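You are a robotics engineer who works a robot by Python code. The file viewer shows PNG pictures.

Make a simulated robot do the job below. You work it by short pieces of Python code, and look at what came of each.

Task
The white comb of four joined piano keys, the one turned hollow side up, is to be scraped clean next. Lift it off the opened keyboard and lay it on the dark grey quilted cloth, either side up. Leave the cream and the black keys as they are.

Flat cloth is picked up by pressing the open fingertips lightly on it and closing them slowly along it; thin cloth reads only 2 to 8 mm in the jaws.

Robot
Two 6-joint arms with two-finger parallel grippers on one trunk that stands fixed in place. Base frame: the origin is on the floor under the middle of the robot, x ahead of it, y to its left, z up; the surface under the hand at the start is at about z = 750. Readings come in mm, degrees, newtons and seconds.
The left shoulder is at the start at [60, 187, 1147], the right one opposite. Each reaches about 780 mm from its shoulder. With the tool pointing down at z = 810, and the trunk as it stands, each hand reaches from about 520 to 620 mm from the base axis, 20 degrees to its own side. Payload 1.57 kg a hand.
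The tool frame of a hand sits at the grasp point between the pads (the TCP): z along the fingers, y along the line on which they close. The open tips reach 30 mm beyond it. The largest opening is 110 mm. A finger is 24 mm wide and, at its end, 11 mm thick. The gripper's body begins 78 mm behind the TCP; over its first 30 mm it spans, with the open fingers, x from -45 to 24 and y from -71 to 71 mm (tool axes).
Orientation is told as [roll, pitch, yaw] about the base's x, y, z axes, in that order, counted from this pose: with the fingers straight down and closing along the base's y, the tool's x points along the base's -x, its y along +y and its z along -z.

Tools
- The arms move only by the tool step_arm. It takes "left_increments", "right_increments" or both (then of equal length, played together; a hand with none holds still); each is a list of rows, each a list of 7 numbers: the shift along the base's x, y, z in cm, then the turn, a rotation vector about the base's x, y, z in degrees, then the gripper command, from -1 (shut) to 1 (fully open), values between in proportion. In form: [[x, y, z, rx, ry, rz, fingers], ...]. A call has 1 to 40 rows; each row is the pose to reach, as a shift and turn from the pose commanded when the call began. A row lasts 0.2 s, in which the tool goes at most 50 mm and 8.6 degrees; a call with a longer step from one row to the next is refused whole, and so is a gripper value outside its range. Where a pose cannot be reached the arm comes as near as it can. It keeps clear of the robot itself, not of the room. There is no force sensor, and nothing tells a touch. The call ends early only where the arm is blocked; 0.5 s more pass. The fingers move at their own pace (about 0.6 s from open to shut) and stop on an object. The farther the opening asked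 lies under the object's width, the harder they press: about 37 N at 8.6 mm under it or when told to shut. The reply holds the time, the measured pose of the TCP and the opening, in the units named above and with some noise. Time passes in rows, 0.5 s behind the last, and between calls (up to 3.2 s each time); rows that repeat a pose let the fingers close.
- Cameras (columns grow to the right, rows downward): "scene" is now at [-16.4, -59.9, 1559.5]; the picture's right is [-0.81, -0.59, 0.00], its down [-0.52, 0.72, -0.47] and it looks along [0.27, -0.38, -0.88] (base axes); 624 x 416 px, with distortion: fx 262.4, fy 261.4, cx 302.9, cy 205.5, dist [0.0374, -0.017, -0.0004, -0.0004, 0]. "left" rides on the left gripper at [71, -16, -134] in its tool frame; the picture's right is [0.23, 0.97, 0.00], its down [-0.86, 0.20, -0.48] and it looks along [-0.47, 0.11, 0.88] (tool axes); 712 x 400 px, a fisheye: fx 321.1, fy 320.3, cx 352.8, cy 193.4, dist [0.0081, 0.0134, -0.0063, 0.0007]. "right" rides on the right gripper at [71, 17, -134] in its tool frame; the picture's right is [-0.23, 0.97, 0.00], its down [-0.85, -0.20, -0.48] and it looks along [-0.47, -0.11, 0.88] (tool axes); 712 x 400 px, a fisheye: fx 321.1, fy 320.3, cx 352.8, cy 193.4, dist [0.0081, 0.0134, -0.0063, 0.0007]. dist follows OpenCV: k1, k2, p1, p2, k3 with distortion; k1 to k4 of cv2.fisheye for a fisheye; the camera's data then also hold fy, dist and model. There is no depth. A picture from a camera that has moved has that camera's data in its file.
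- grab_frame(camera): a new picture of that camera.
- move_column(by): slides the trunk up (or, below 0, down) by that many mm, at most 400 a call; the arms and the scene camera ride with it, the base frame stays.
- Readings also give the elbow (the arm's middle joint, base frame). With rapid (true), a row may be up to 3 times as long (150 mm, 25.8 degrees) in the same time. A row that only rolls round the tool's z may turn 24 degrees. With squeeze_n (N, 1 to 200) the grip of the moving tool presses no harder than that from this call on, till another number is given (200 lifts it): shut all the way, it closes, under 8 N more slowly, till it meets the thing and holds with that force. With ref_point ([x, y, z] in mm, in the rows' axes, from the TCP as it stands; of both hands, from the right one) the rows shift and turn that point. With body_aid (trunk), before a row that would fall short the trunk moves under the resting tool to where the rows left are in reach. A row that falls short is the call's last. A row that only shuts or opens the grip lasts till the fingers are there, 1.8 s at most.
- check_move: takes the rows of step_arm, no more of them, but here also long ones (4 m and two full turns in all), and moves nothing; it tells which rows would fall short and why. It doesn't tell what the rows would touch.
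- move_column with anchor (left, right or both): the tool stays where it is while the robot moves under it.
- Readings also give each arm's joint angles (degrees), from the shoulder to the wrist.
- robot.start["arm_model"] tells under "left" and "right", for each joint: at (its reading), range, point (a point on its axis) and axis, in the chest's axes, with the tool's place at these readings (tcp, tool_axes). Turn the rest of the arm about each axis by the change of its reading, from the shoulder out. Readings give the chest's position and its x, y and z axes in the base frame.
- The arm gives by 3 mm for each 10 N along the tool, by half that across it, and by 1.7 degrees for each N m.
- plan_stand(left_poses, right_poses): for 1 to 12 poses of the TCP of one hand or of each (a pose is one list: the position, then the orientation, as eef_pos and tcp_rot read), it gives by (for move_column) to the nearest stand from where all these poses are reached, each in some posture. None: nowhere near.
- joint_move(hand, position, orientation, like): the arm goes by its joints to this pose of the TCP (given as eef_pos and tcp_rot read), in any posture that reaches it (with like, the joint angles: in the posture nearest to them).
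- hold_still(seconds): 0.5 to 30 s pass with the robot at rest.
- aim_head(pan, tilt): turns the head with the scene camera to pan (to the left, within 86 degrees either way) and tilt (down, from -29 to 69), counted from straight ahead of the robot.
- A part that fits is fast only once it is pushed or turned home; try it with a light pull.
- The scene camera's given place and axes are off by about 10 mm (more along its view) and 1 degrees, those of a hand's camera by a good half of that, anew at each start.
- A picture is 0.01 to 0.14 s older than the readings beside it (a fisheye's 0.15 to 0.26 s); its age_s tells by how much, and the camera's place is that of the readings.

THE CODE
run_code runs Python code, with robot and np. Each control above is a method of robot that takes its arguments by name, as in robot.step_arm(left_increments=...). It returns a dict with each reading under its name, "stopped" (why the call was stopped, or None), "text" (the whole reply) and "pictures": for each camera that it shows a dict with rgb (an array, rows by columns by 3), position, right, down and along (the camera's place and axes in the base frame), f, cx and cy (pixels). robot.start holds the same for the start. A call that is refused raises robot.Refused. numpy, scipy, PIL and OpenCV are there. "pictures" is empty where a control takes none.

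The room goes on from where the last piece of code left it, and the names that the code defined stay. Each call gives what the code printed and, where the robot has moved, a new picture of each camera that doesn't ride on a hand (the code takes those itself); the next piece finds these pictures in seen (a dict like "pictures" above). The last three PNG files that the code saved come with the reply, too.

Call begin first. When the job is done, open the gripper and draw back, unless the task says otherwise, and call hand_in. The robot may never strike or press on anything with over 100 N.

Request:
begin()

```text
The code runs in /workdir/runs/start0.
time: 0.0
left_eef_pos: [398.6, -80.0, 1044.5]
left_tcp_rot: [0.0, 0.0, 0.0]
left_opening: 109.8
left_joint angles: [-38.2, 34.2, 0.0, 80.8, 0.1, 64.9, 38.1]
left_elbow: [207.9, 70.8, 1364.3]
right_eef_pos: [363.1, -381.7, 1008.2]
right_tcp_rot: [0.1, 0.1, 0.1]
right_opening: 109.9
right_joint angles: [32.6, 24.3, 0.0, 107.2, 0.0, 48.6, -32.6]
right_elbow: [186.5, -267.8, 1392.9]
trunk travel left (down, up): [-675.0, 315.0]
chest position: [1.1, -1.1, 1146.5]
chest axes: [[1.0, 0.0002, -0.0011], [-0.0002, 1.0, 0.0013], [0.0011, -0.0013, 1.0]]
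head pan, tilt: [-54.1, 62.0]
at 0 s; pictures: scene
```

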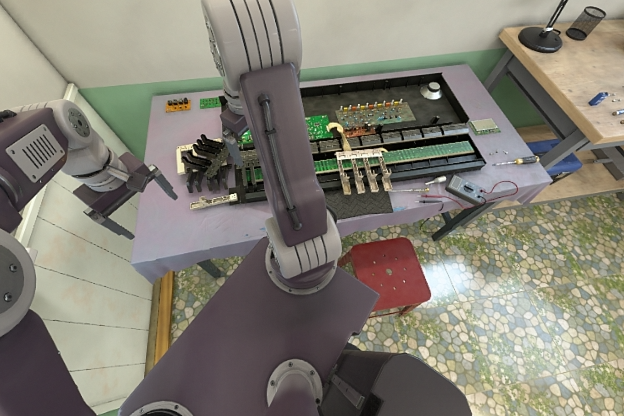

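```python
from PIL import Image
import cv2
print(robot.start.keys())
print(robot.start['arm_model'])
def save(p,name,s=2):
    im=Image.fromarray(p['rgb']); im=im.resize((im.width*s,im.height*s),Image.LANCZOS); im.save(name)
P={}
for c in ['scene','left','right']:
    r=robot.grab_frame(camera=c)
    p=r['pictures'][c]; P[c]=p
    print({k:v for k,v in p.items() if k!='rgb'})
    save(p,c+'.png')
```

```text
dict_keys(['stopped', 'text', 'time', 'left_eef_pos', 'left_tcp_rot', 'left_opening', 'left_joint angles', 'left_elbow', 'right_eef_pos', 'right_tcp_rot', 'right_opening', 'right_joint angles', 'right_elbow', 'trunk travel left (down, up)', 'chest position', 'chest axes', 'head pan, tilt', 'pictures', 'arm_model'])
{'left': {'at': [-38.16, 34.21, 0.0, 80.78, 0.06, 64.91, 38.13], 'range': [[-129.0, 129.0], [-18.0, 155.0], [0.0, 0.0], [2.0, 147.0], [-164.0, 164.0], [-55.0, 115.0], [-172.0, 172.0]], 'point': [[58.9, 188.8, -99.9], [58.8, 188.9, 0.1], [96.6, 159.2, 71.1], [206.5, 72.9, 218.0], [274.9, 19.1, 214.4], [396.8, -76.7, 142.5], [396.9, -76.9, 72.5]], 'axis': [[-0.0011, 0.0013, 1.0], [0.6179, 0.7862, -0.0004], [0.0, 0.0, 0.0], [0.6179, 0.7862, -0.0004], [-0.7131, 0.5606, 0.4209], [0.6176, 0.7865, -0.0014], [-0.0019, 0.0032, 1.0]], 'slides': [False, False, False, False, False, False, False], 'tcp': [397.2, -77.5, -100.5], 'tool_axes': [[-1.0, 0.0001, -0.0019], [0.0001, 1.0, -0.0032], [0.0019, -0.0032, -1.0]]}, 'right': {'at': [32.61, 24.26, 0.0, 107.16, -0.02, 48.57, -32.61], 'range': [[-129.0, 129.0], [-18.0, 155.0], [0.0, 0.0], [2.0, 147.0], [-164.0, 164.0], [-55.0, 115.0], [-172.0, 172.0]], 'point': [[58.9, -186.0, -99.4], [58.8, -185.8, 0.6], [88.3, -204.7, 78.8], [183.0, -265.2, 247.6], [252.5, -309.6, 219.6], [360.5, -378.8, 106.8], [360.6, -379.0, 36.8]],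 'axis': [[0.0011, -0.0013, -1.0], [0.539, 0.8423, -0.0005], [0.0, 0.0, 0.0], [0.539, 0.8423, -0.0005], [0.6324, -0.4051, -0.6603], [0.5387, 0.8425, -0.0008], [0.0011, -0.0017, -1.0]], 'slides': [False, False, False, False, False, False, False], 'tcp': [360.8, -379.3, -136.2], 'tool_axes': [[-1.0, -0.0002, -0.0011], [-0.0002, 1.0, -0.0017], [0.0011, -0.0017, -1.0]]}}
{'position': array([ -16.4,  -59.9, 1559.5]), 'right': array([-8.094e-01, -5.872e-01,  1.000e-04]), 'down': array([-0.5189,  0.7152, -0.4682]), 'along': array([ 0.2749, -0.379 , -0.8836]), 'f': 262.4, 'cx': 302.9, 'cy': 205.5, 'fy': 261.4, 'dist': array([ 0.0374, -0.017 , -0.0004, -0.0004,  0.    ]), 'model': 'radial', 'age_s': 0.018}
{'position': array([ 327.4,  -96.9, 1178.3]), 'right': array([-0.2269,  0.9739, -0.0011]), 'down': array([0.8548, 0.1997, 0.4791]), 'along': array([ 0.4668,  0.1078, -0.8778]), 'f': 321.1, 'cx': 352.8, 'cy': 193.4, 'fy': 320.3, 'dist': array([ 0.0081,  0.0134, -0.0063,  0.0007]), 'model': 'fisheye', 'age_s': 0.231}
{'position': array([ 291.9, -365.2, 1143.4]), 'right': array([2.273e-01, 9.738e-01, 7.000e-04]), 'down': array([ 0.8555, -0.2   ,  0.4777]), 'along': array([ 0.4653, -0.1079, -0.8786]), 'f': 321.1, 'cx': 352.8, 'cy': 193.4, 'fy': 320.3, 'dist': array([ 0.0081,  0.0134, -0.0063,  0.0007]), 'model': 'fisheye', 'age_s': 0.213}
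at 0 s; pictures: scene.png, left.png, right.png
```

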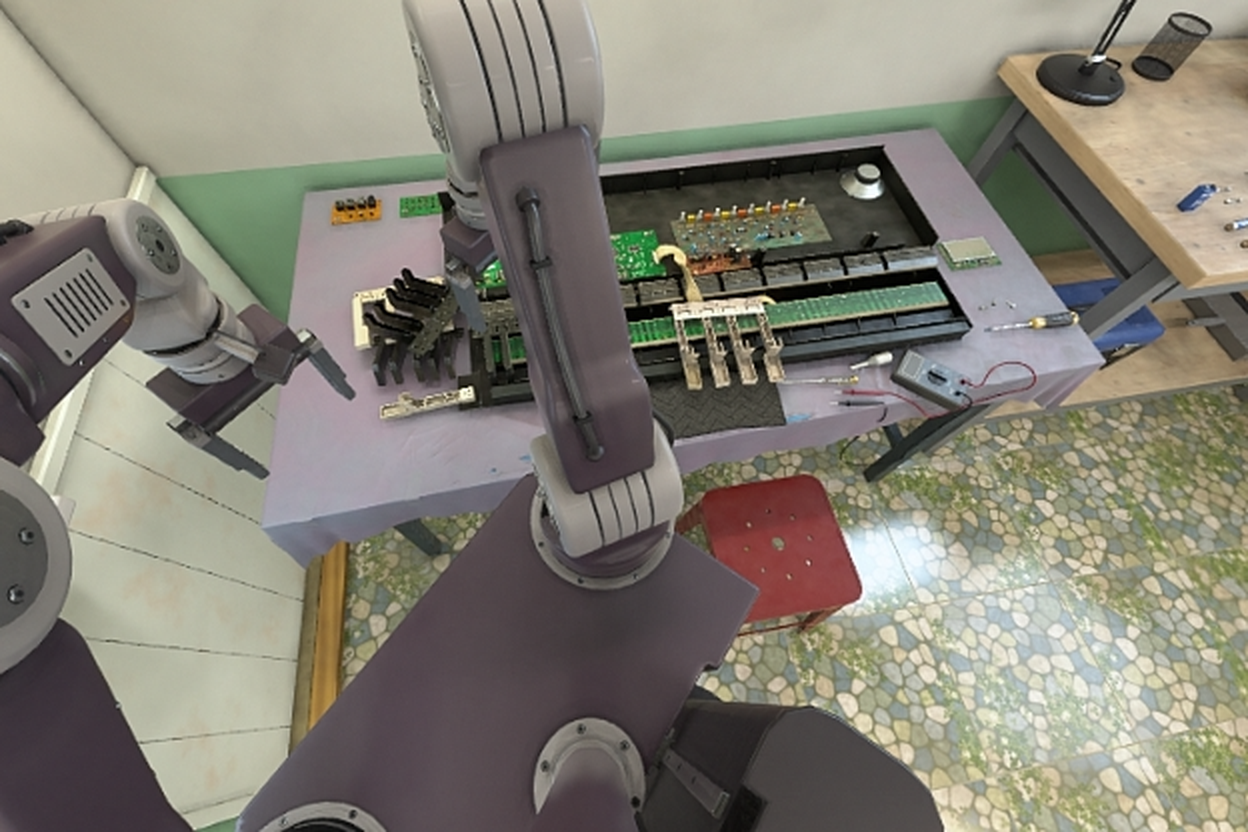

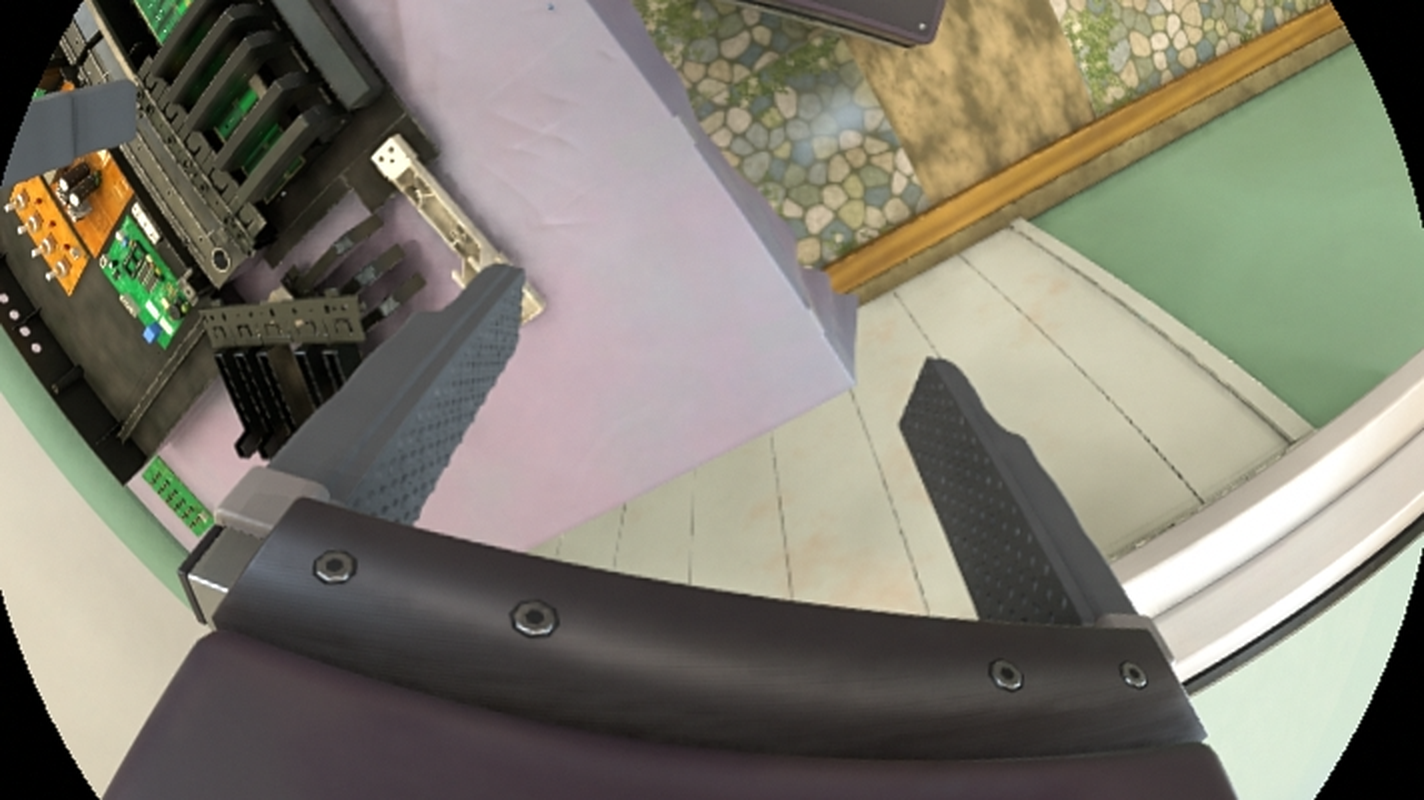

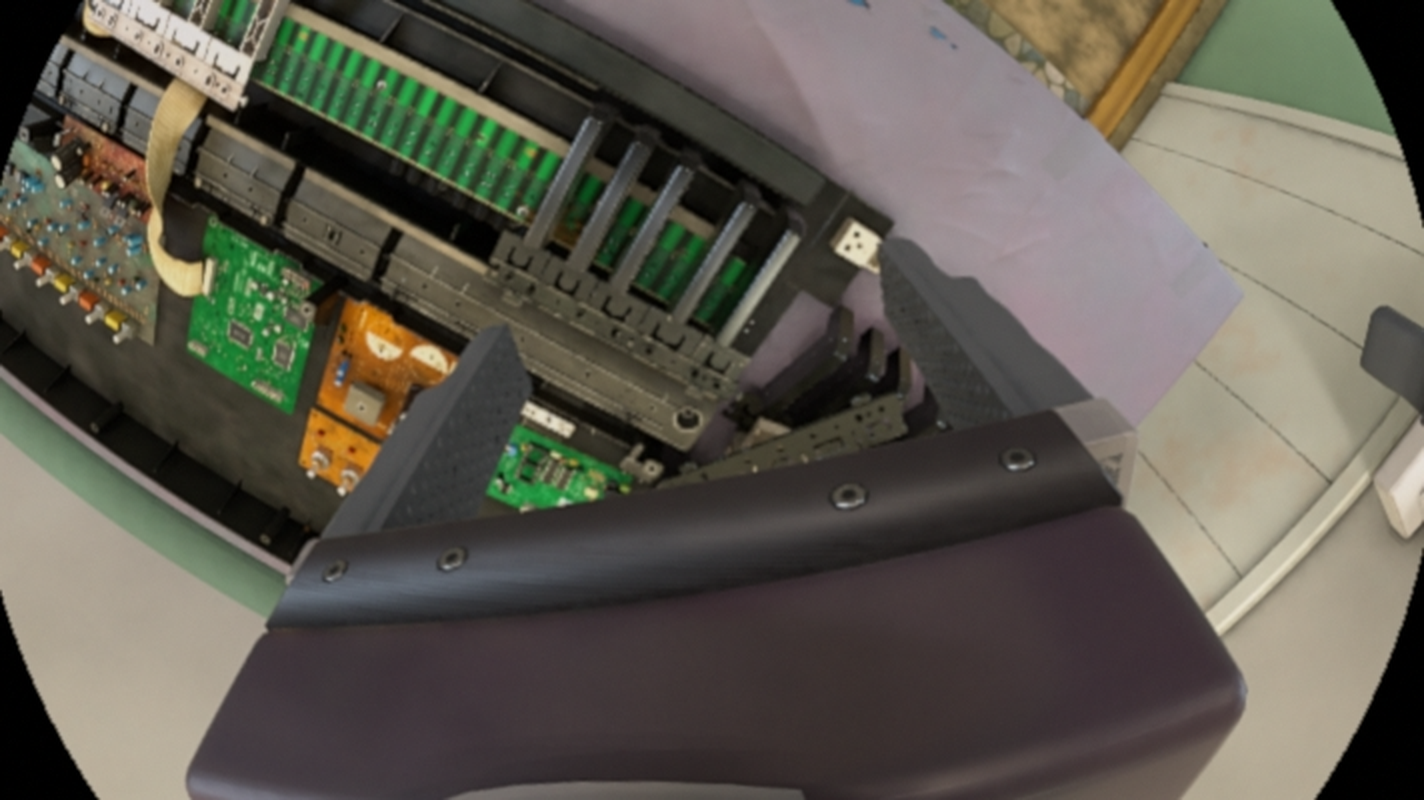

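```python
from scipy.spatial.transform import Rotation as Rot
def ray(p,u,v):
    K=np.array([[p['f'],0,p['cx']],[0,p['fy'],p['cy']],[0,0,1.]])
    pt=np.array([[[u,v]]],float)
    if p['model']=='fisheye': n=cv2.fisheye.undistortPoints(pt,K,np.array(p['dist'],float))[0,0]
    else: n=cv2.undistortPoints(pt,K,np.array(p['dist'],float))[0,0]
    d=n[0]*np.array(p['right'])+n[1]*np.array(p['down'])+np.array(p['along'])
    return np.array(p['position'],float),d/np.linalg.norm(d)
def onz(p,u,v,z):
    o,d=ray(p,u,v); return o+d*(z-o[2])/d[2]
def proj(p,X):
    X=np.atleast_2d(np.array(X,float))-p['position']
    c=np.stack([X@p['right'],X@p['down'],X@p['along']],1)
    K=np.array([[p['f'],0,p['cx']],[0,p['fy'],p['cy']],[0,0,1.]])
    if p['model']=='fisheye':
        r=np.hypot(c[:,0],c[:,1]); th=np.arctan2(r,c[:,2]); k=p['dist']
        td=th*(1+k[0]*th**2+k[1]*th**4+k[2]*th**6+k[3]*th**8)
        s=td/np.maximum(r,1e-9)
        return np.stack([p['f']*c[:,0]*s+p['cx'],p['fy']*c[:,1]*s+p['cy']],1)
    return cv2.projectPoints(c.reshape(-1,1,3),np.zeros(3),np.zeros(3),K,np.array(p['dist'],float))[0].reshape(-1,2)
def tri(*obs):
    A=np.zeros((3,3));b=np.zeros(3);R=[]
    for p,u,v in obs:
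        o,d=ray(p,u,v);M=np.eye(3)-np.outer(d,d);A+=M;b+=M@o;R.append((o,d))
    X=np.linalg.solve(A,b)
    return X,[round(float(np.linalg.norm(np.cross(X-o,d))),1) for o,d in R]
def crop(p,box,name,s=6):
    im=Image.fromarray(p['rgb']).crop(box); im=im.resize((im.width*s,im.height*s),Image.BICUBIC); im.save(name)
np.set_printoptions(precision=1,suppress=True)
s=P['scene']
for n,(u,v,z) in dict(spineL=(336,155,800),spineR=(384,151,800),tipL=(347,194,800),tipR=(388,190,800),clothFR=(393,212,750),clothBR=(388,188,750),clothFL=(337,219,750),tabFR=(551,180,750),tabFL=(132,263,750),tabBL=(152,96,750),tabBR=(467,64,750)).items():
    print(n,onz(s,u,v,z))
crop(s,(300,110,470,240),'c.png',7)
```

```text
spineL [ 245.  -625.5  800. ]
spineR [ 112.5 -743.7  800. ]
tipL [ 126.  -507.9  800. ]
tipR [  22.6 -602.1  800. ]
clothFR [ -29.8 -568.2  750. ]
clothBR [  29.1 -645.3  750. ]
clothFL [ 111.1 -433.   750. ]
tabFR [ -428.4 -1017.5   750. ]
tabFL [543.9  66.1 750. ]
tabBL [1094.2 -460.2  750. ]
tabBR [   51.3 -1489.5   750. ]
at 0 s; pictures: c.png
```

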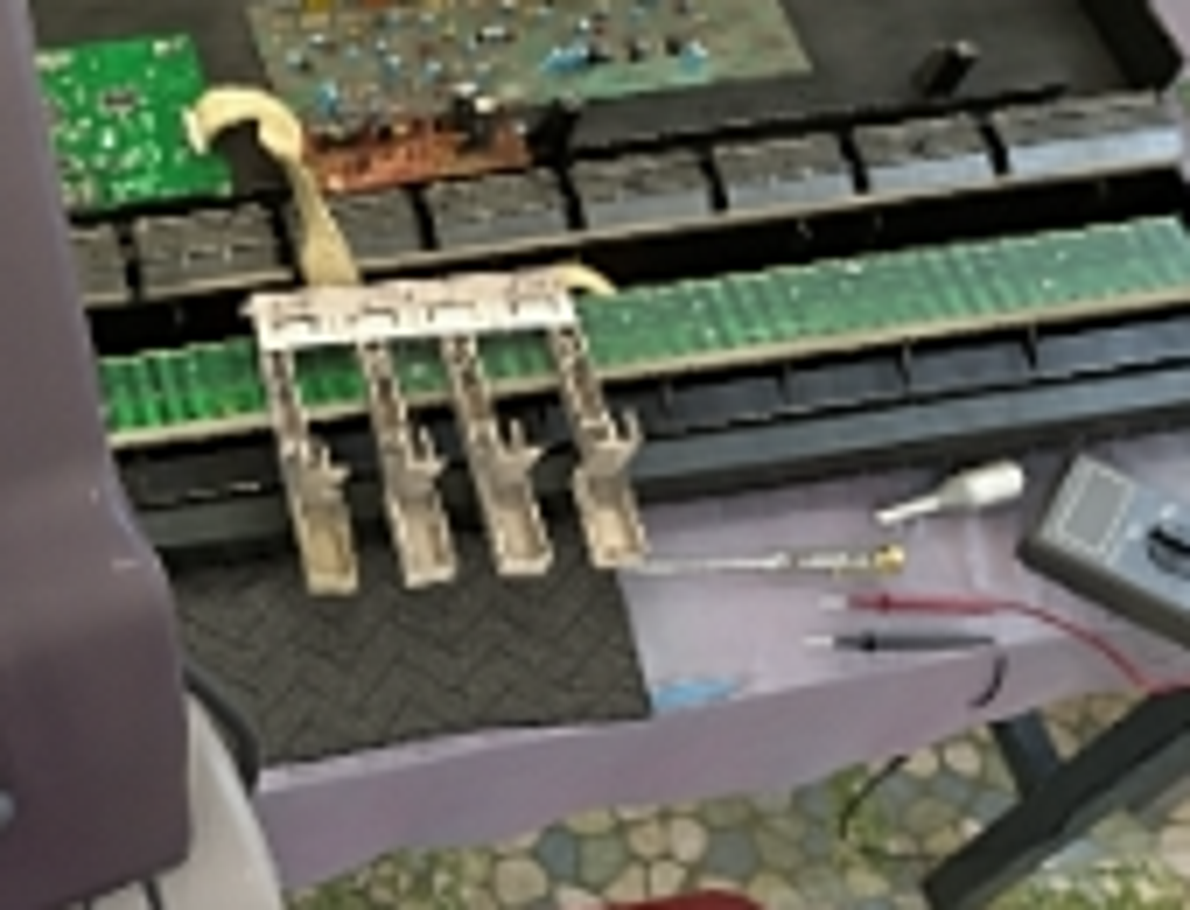

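```python
R0=np.array([[-1,0,0],[0,1,0],[0,0,-1.]])
def Rrpy(rpy): return Rot.from_euler('xyz',rpy,degrees=True)
state={'last':robot.start,'grip':{'left':1.0,'right':1.0}}
state['cmd']={h:(np.array(robot.start[h+'_eef_pos'],float),Rrpy([0,0,0])) for h in ['left','right']}
def rows_to(h,pos,R,grip=None,v=25,w=5,hold=0):
    p0,r0=state['cmd'][h]
    dp=np.array(pos,float)-p0; rv=(R*r0.inv()).as_rotvec(degrees=True)
    n=max(1,int(np.ceil(max(np.linalg.norm(dp)/v,np.linalg.norm(rv)/w))))
    g=state['grip'][h] if grip is None else grip
    rows=[list(dp*i/n/10)+list(rv*i/n)+[g] for i in range(1,n+1)]
    rows+= [rows[-1]]*hold
    return [[float(x) for x in r] for r in rows]
def show(r,h='right'):
    print('t',r['time'],'stopped',r['stopped'],'pos',r[h+'_eef_pos'],'rot',r[h+'_tcp_rot'],'open',r[h+'_opening'],'J',r[h+'_joint angles'],'chest',r['chest position'])
def move(h,pos,rpy=None,grip=None,v=25,w=5,hold=0,**kw):
    R=state['cmd'][h][1] if rpy is None else (rpy if isinstance(rpy,Rot) else Rrpy(rpy))
    rows=rows_to(h,pos,R,grip,v,w,hold)
    r=robot.step_arm(**{h+'_increments':rows},**kw)
    state['last']=r
    if grip is not None: state['grip'][h]=grip
    if r['stopped']: 
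        print(r['text']); state['cmd'][h]=(np.array(r[h+'_eef_pos'],float),Rrpy(r[h+'_tcp_rot']))
    else: state['cmd'][h]=(np.array(pos,float),R)
    show(r,h); return r
def grab(c):
    return robot.grab_frame(camera=c)['pictures'][c]
rows=rows_to('right',[130,-600,1010],Rrpy([0,0,-42]))
print(robot.check_move(right_increments=rows)['text'])
r=move('right',[130,-600,1010],[0,0,-42])
print(r['text'])
robot.hold_still(seconds=0.5)
A=grab('right'); save(A,'a.png')
```

```text
every row is in reach
t 3.9 stopped None pos [130.3, -599.5, 1013.8] rot [-0.1, 0.3, -42.0] open 109.9 J [80.2, 33.7, 0.0, 89.1, -0.2, 57.3, -38.0] chest [0.4, -2.0, 1146.8]
time: 3.9
left_eef_pos: [398.9, -80.9, 1045.2]
left_tcp_rot: [0.0, 0.0, 0.0]
left_opening: 109.8
left_joint angles: [-38.1, 34.2, 0.0, 80.8, 0.1, 65.0, 38.0]
left_elbow: [209.6, 70.4, 1364.4]
right_eef_pos: [130.3, -599.5, 1013.8]
right_tcp_rot: [-0.1, 0.3, -42.0]
right_opening: 109.9
right_joint angles: [80.2, 33.7, 0.0, 89.1, -0.2, 57.3, -38.0]
right_elbow: [90.2, -373.9, 1365.3]
right joints allow a turn about the tool's z of: [210.0, -130.0]
trunk travel left (down, up): [-675.0, 315.0]
chest position: [0.4, -2.0, 1146.8]
chest axes: [[1.0, 0.0, -0.0004], [0.0, 1.0, 0.0019], [0.0004, -0.0019, 1.0]]
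head pan, tilt: [-54.1, 62.0]
at 4 s; pictures: scene, a.png
```

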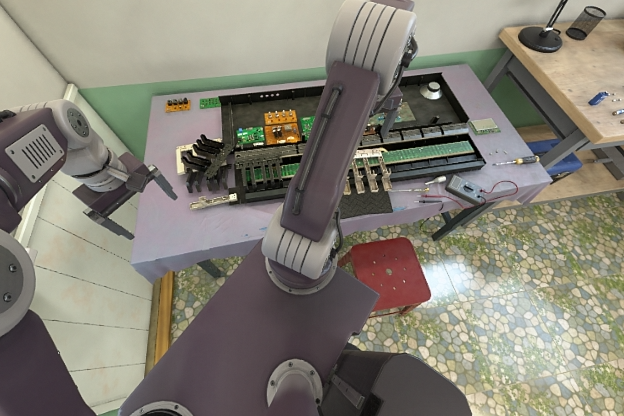

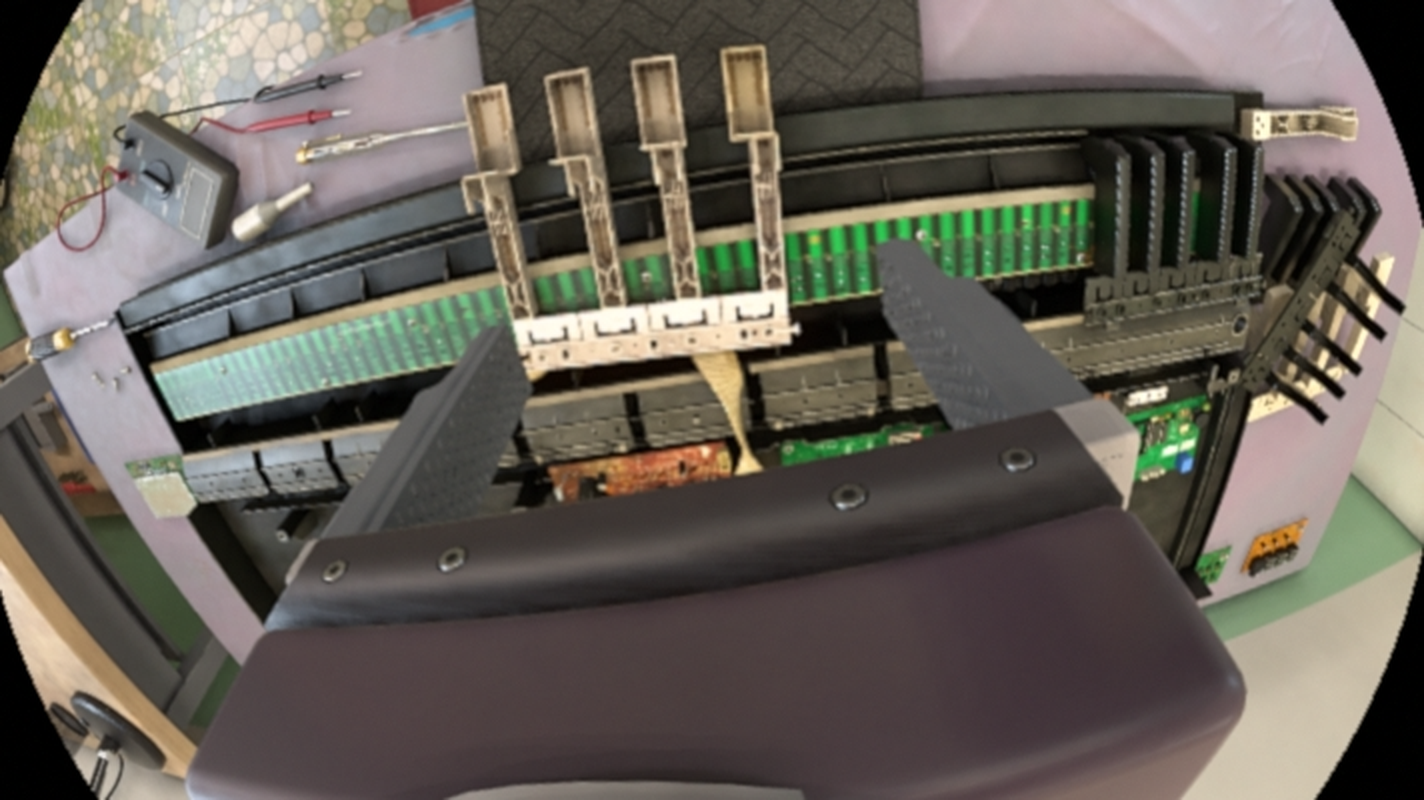

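```python
a=np.radians(-42); ef=np.array([np.cos(a),np.sin(a),0]); el=np.array([-np.sin(a),np.cos(a),0]); ez=np.array([0,0,1.])
O=np.array([130,-600,0.])
def W(f,l,z): return O+f*ef+l*el+z*ez
def T(X): X=np.array(X)-O; return np.array([X@ef,X@el,X[2]])
def look(name,h='right'):
    robot.hold_still(seconds=0.6); p=grab(h); save(p,name+'.png'); return p
move('right',W(-110,20,960),[0,0,-42]); B=look('b')
move('right',W(-60,-70,930),[0,0,-42]); C=look('c')
move('right',W(-60,70,930),[0,0,-42]); D=look('d')
```

```text
t 5.8 stopped None pos [61.9, -509.5, 960.3] rot [0.0, 0.0, -42.0] open 109.9 J [89.8, 24.9, 0.0, 120.2, 0.1, 34.9, -47.9] chest [0.0, -1.7, 1146.8]
t 8.0 stopped None pos [36.7, -611.3, 933.1] rot [0.1, 0.1, -42.0] open 109.9 J [93.1, 43.6, 0.0, 91.4, 0.0, 45.0, -51.1] chest [0.0, -2.0, 1146.8]
t 10.2 stopped None pos [129.8, -504.5, 932.1] rot [-0.2, 0.1, -42.0] open 109.9 J [77.4, 29.8, 0.0, 120.8, -0.4, 29.3, -35.0] chest [0.4, -2.2, 1146.6]
at 11 s; pictures: scene, b.png, c.png, d.png
```

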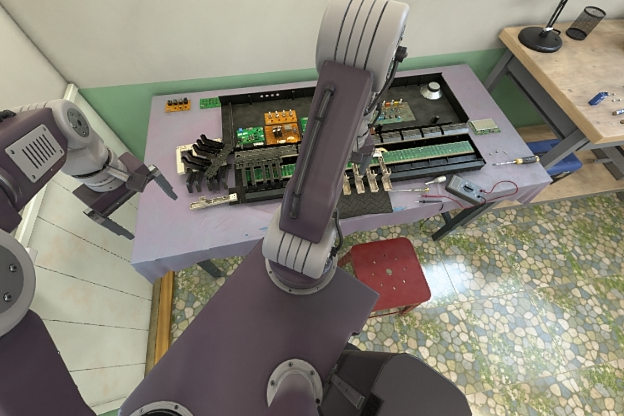

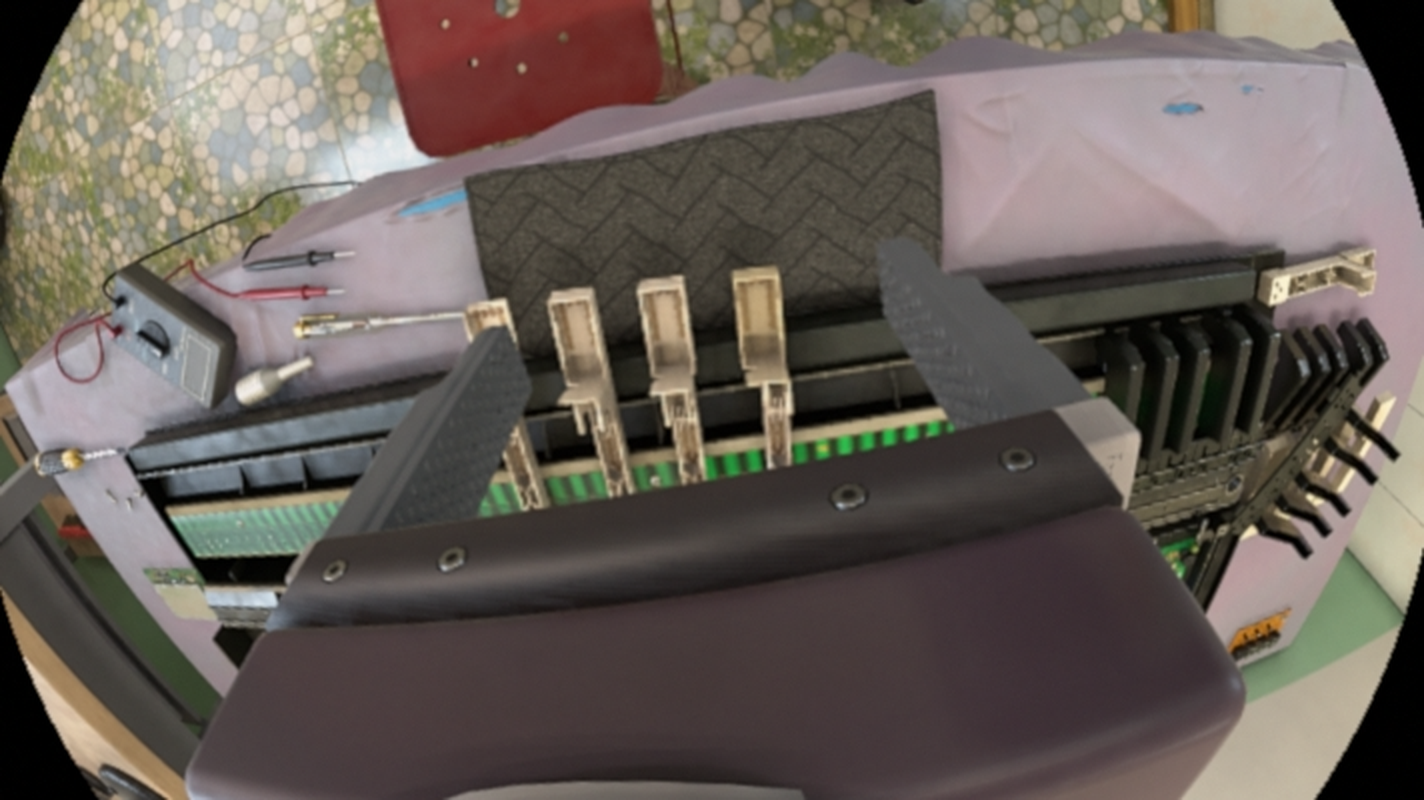

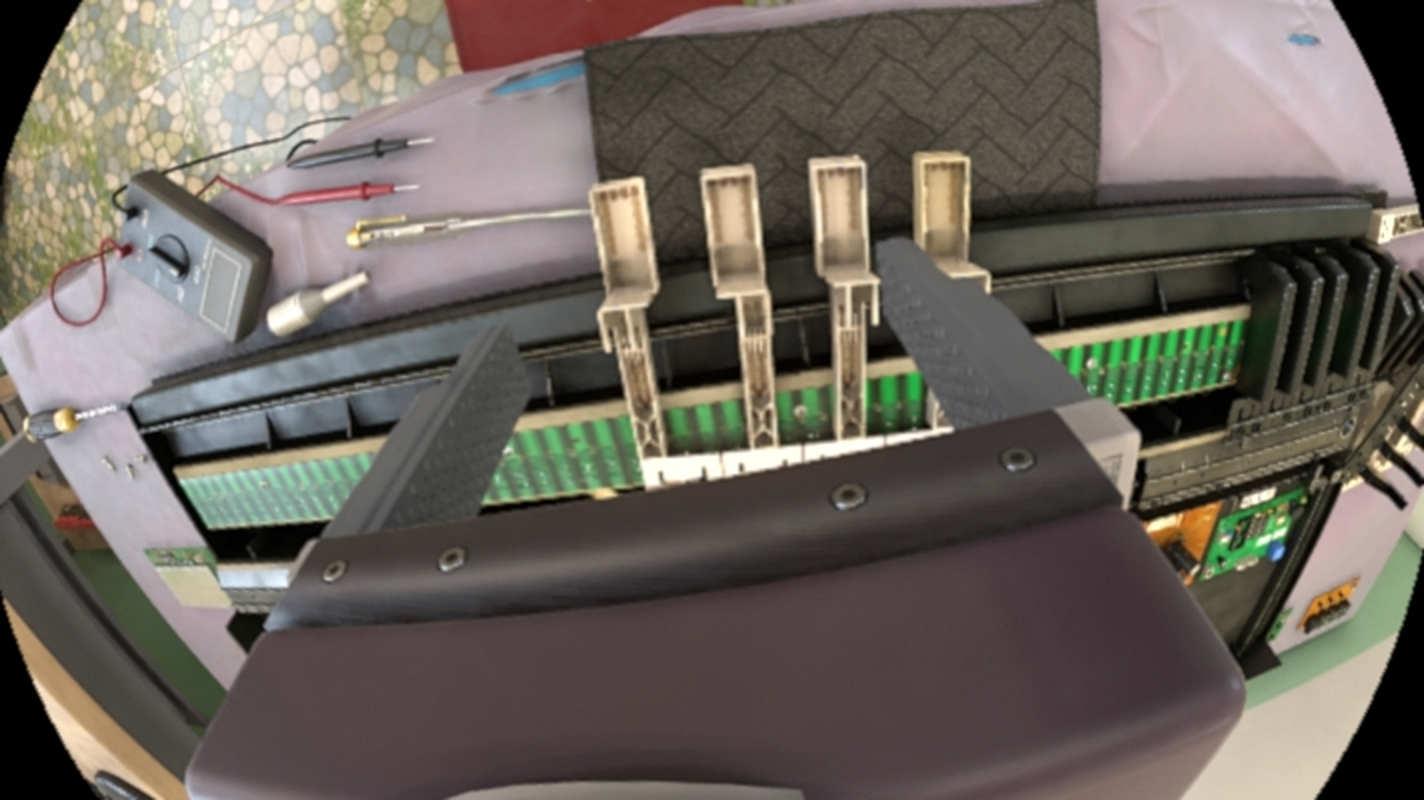

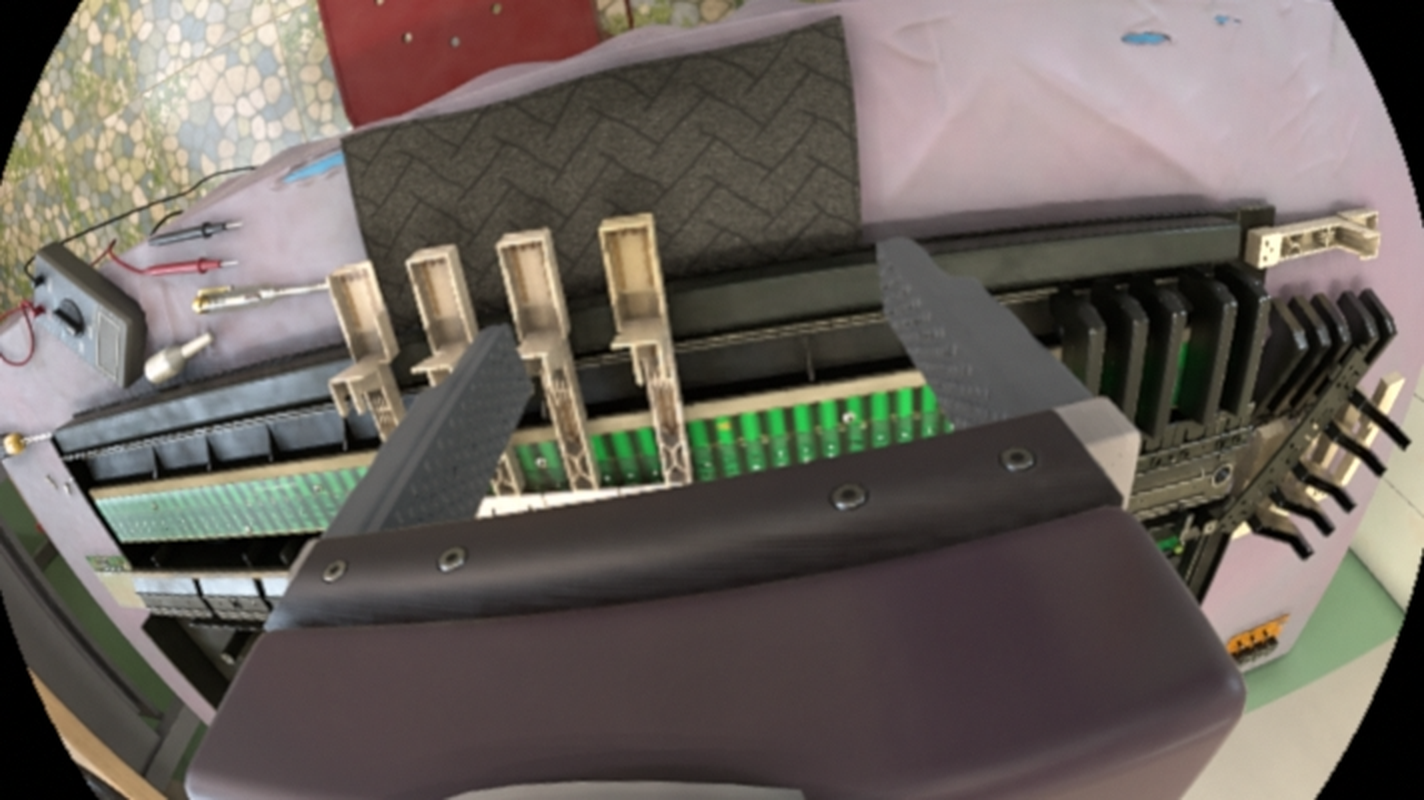

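```python
def t2(*obs,s=2):
    X,e=tri(*[(p,(u+.5)/s-.5,(v+.5)/s-.5) for p,u,v in obs]); return T(X),e
def z2(p,u,v,z,s=2): return T(onz(p,(u+.5)/s-.5,(v+.5)/s-.5,z))
F={
'cloth FR':[(B,466,179),(C,584,48),(D,342,139)],
'cloth FL':[(B,933,90),(D,840,16)],
'k1(left) tipL':[(A,765,46),(B,778,268),(C,969,154),(D,652,214)],
'k1 tipR':[(A,722,49),(B,733,271),(C,914,154),(D,600,224)],
'k2 tipL':[(A,675,56),(B,683,277),(C,864,157),(D,549,231)],
'k2 tipR':[(A,632,61),(B,638,283),(C,809,160),(D,497,240)],
'k3 tipL':[(A,588,68),(B,593,289),(C,752,166),(D,455,246)],
'k3 tipR':[(A,544,76),(B,548,295),(C,701,171),(D,407,257)],
'k4 tipL':[(A,505,85),(B,507,300),(C,644,178),(D,371,263)],
'k4 tipR':[(A,464,94),(B,466,307),(C,591,187),(D,328,274)],
'pcb screw':[(A,646,276),(B,655,481),(C,800,411),(D,542,463)],
'pcb screw2':[(A,921,235),(C,1090,362),(D,848,418)],
'k4 spine joint':[(A,523,318),(C,655,457)],
'k2 spine joint':[(A,686,298),(C,851,438),(D,585,488)],
'probe black tip':[(A,360,74),(B,354,254),(C,432,141),(D,242,223)],
'probe red tip':[(A,350,112),(B,344,291),(C,419,187),(D,238,262)],
}
for k,o in F.items(): print(k,*t2(*o))
```

```text
cloth FR [-158.9 -108.4  744.4] [1.0, 0.6, 0.6]
cloth FL [-148.5  155.1  750.9] [0.2, 0.2]
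k1(left) tipL [-79.2  50.7 794.8] [0.3, 0.4, 1.2, 1.2]
k1 tipR [-81.4  27.6 791.2] [1.0, 0.7, 1.0, 0.7]
k2 tipL [-83.9   3.6 791.6] [0.3, 0.3, 0.5, 0.3]
k2 tipR [-86.9 -19.7 793.3] [0.5, 0.7, 0.6, 0.6]
k3 tipL [-88.9 -43.7 789. ] [1.1, 1.0, 1.0, 0.5]
k3 tipR [-92.3 -66.2 794.5] [0.8, 0.9, 0.3, 0.1]
k4 tipL [-94.1 -90.7 788.5] [0.9, 0.8, 0.5, 0.3]
k4 tipR [ -97.1 -113.3  793.6] [0.8, 1.6, 0.6, 0.5]
pcb screw [ 36.  -44.1 788.5] [1.2, 0.3, 1.3, 0.6]
pcb screw2 [ 44.8 120.1 788.2] [0.7, 0.6, 0.1]
k4 spine joint [  37.8 -120.   803. ] [0.5, 0.5]
k2 spine joint [ 50.7 -22.3 799. ] [0.9, 1.5, 1.1]
probe black tip [-138.8 -197.7  746.1] [1.3, 1.5, 1.1, 0.9]
probe red tip [-117.9 -214.4  745.7] [0.8, 0.7, 0.8, 1.0]
at 11 s; pictures: none, as the robot has not moved
```

```python
def ortho(p,z,name=None,fr=(-220,140),lr=(-240,240),s=2.5,grid=True):
    # picture: up = +f, right = -l
    fs=np.arange(fr[1],fr[0],-1/s); ls=np.arange(lr[1],lr[0],-1/s)
    Lg,Fg=np.meshgrid(ls,fs)
    X=O+Fg[...,None]*ef+Lg[...,None]*el+z*ez
    uv=proj(p,X.reshape(-1,3)).reshape(Fg.shape+(2,)).astype(np.float32)
    im=cv2.remap(p['rgb'],uv[...,0],uv[...,1],cv2.INTER_CUBIC)
    im=(255*(im/255.)**0.75).astype(np.uint8)
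    if grid:
        ov=im.copy()
        for f in range(int(np.ceil(fr[0]/20))*20,fr[1],20):
            y=int((fr[1]-f)*s); cv2.line(ov,(0,y),(im.shape[1],y),(0,255,255),1); cv2.putText(im,str(f),(2,y-2),0,0.45,(255,0,0),1);cv2.putText(ov,str(f),(2,y-2),0,0.45,(255,0,0),1)
        for l in range(int(np.ceil(lr[0]/20))*20,lr[1],20):
            x=int((lr[1]-l)*s); cv2.line(ov,(x,0),(x,im.shape[0]),(0,255,255),1); cv2.putText(im,str(l),(x+2,12),0,0.45,(255,0,0),1);cv2.putText(ov,str(l),(x+2,12),0,0.45,(255,0,0),1)
        im=cv2.addWeighted(im,0.75,ov,0.25,0)
    if name: Image.fromarray(im).save(name)
    return im
ortho(B,747,'o1.png'); ortho(A,797,'o2.png'); 
```

```text
at 11 s; pictures: o1.png, o2.png
```

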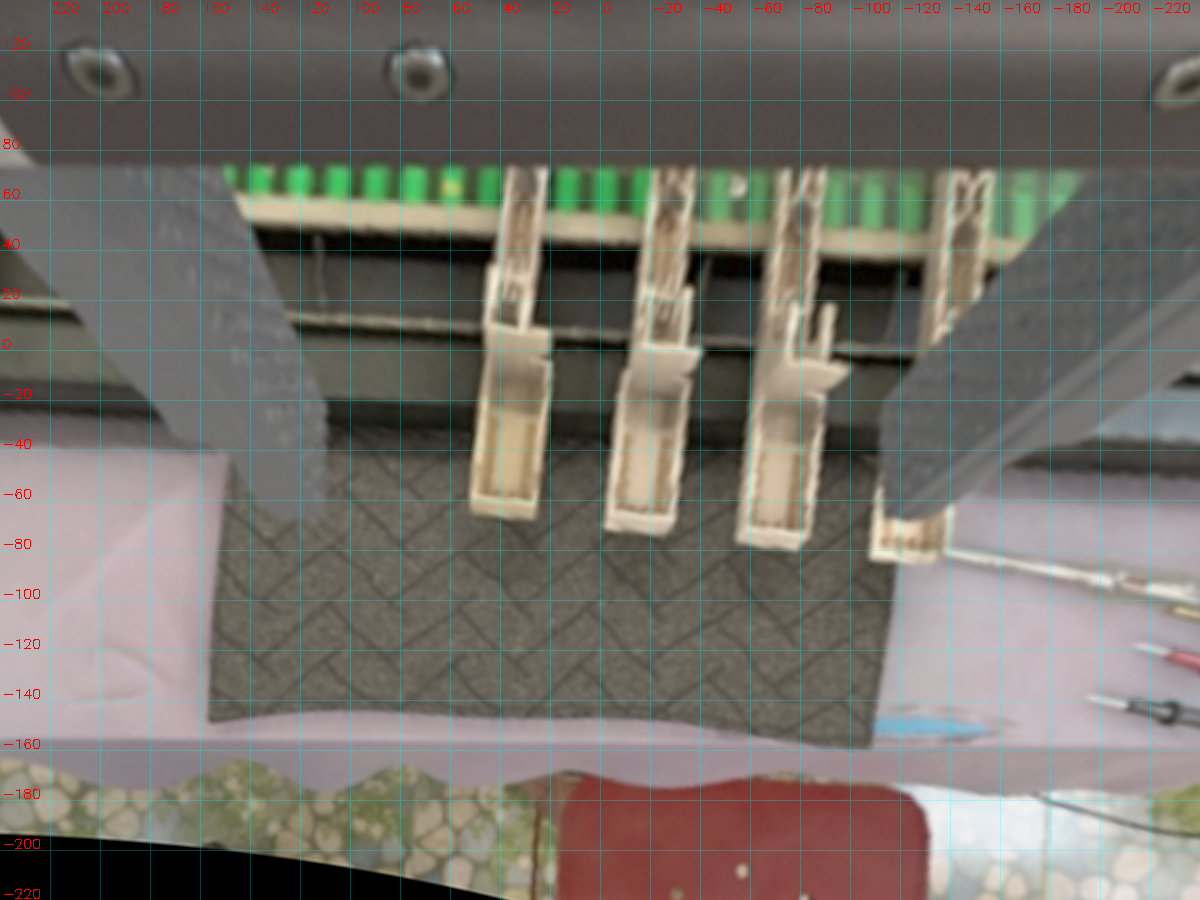

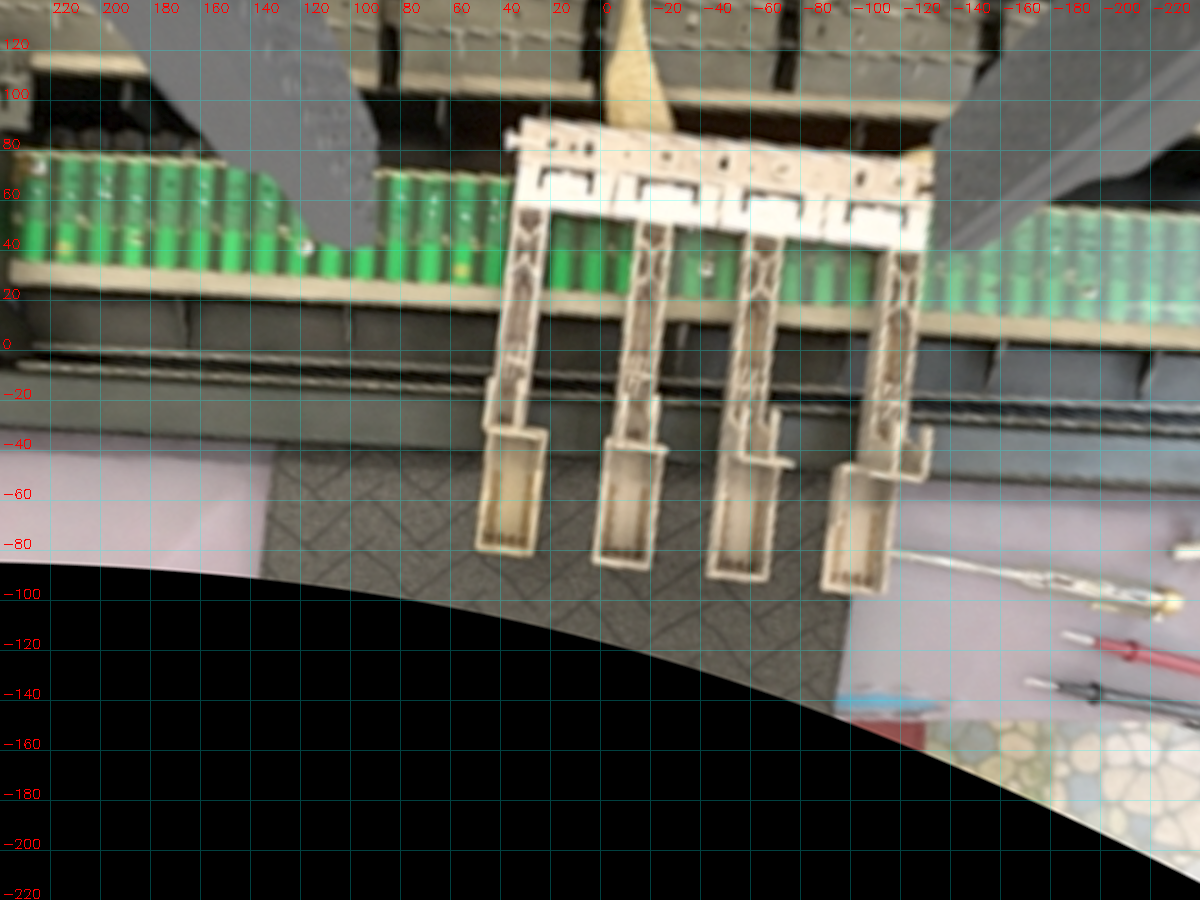

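```python
move('right',W(30,-35,900),[0,0,-48]); E=look('e')
move('right',W(60,-110,900),[0,0,-48]); G=look('g')
move('right',W(30,90,900),[0,0,-48]); H=look('h')
```

```text
t 12.5 stopped None pos [127.1, -642.5, 899.2] rot [0.1, 0.1, -48.1] open 109.9 J [81.6, 53.7, 0.0, 78.5, -0.1, 47.9, -33.5] chest [1.6, -2.4, 1147.5]
t 14.6 stopped None pos [97.2, -721.6, 899.4] rot [0.1, 0.0, -47.8] open 109.9 J [85.9, 74.4, 0.0, 34.0, -0.1, 71.6, -37.9] chest [1.5, -2.1, 1147.5]
t 17.5 stopped None pos [211.4, -553.0, 900.9] rot [-0.1, 0.1, -48.0] open 109.9 J [67.4, 43.5, 0.0, 101.3, -0.3, 35.1, -19.2] chest [1.8, -1.9, 1147.5]
at 18 s; pictures: scene, e.png, g.png, h.png
```

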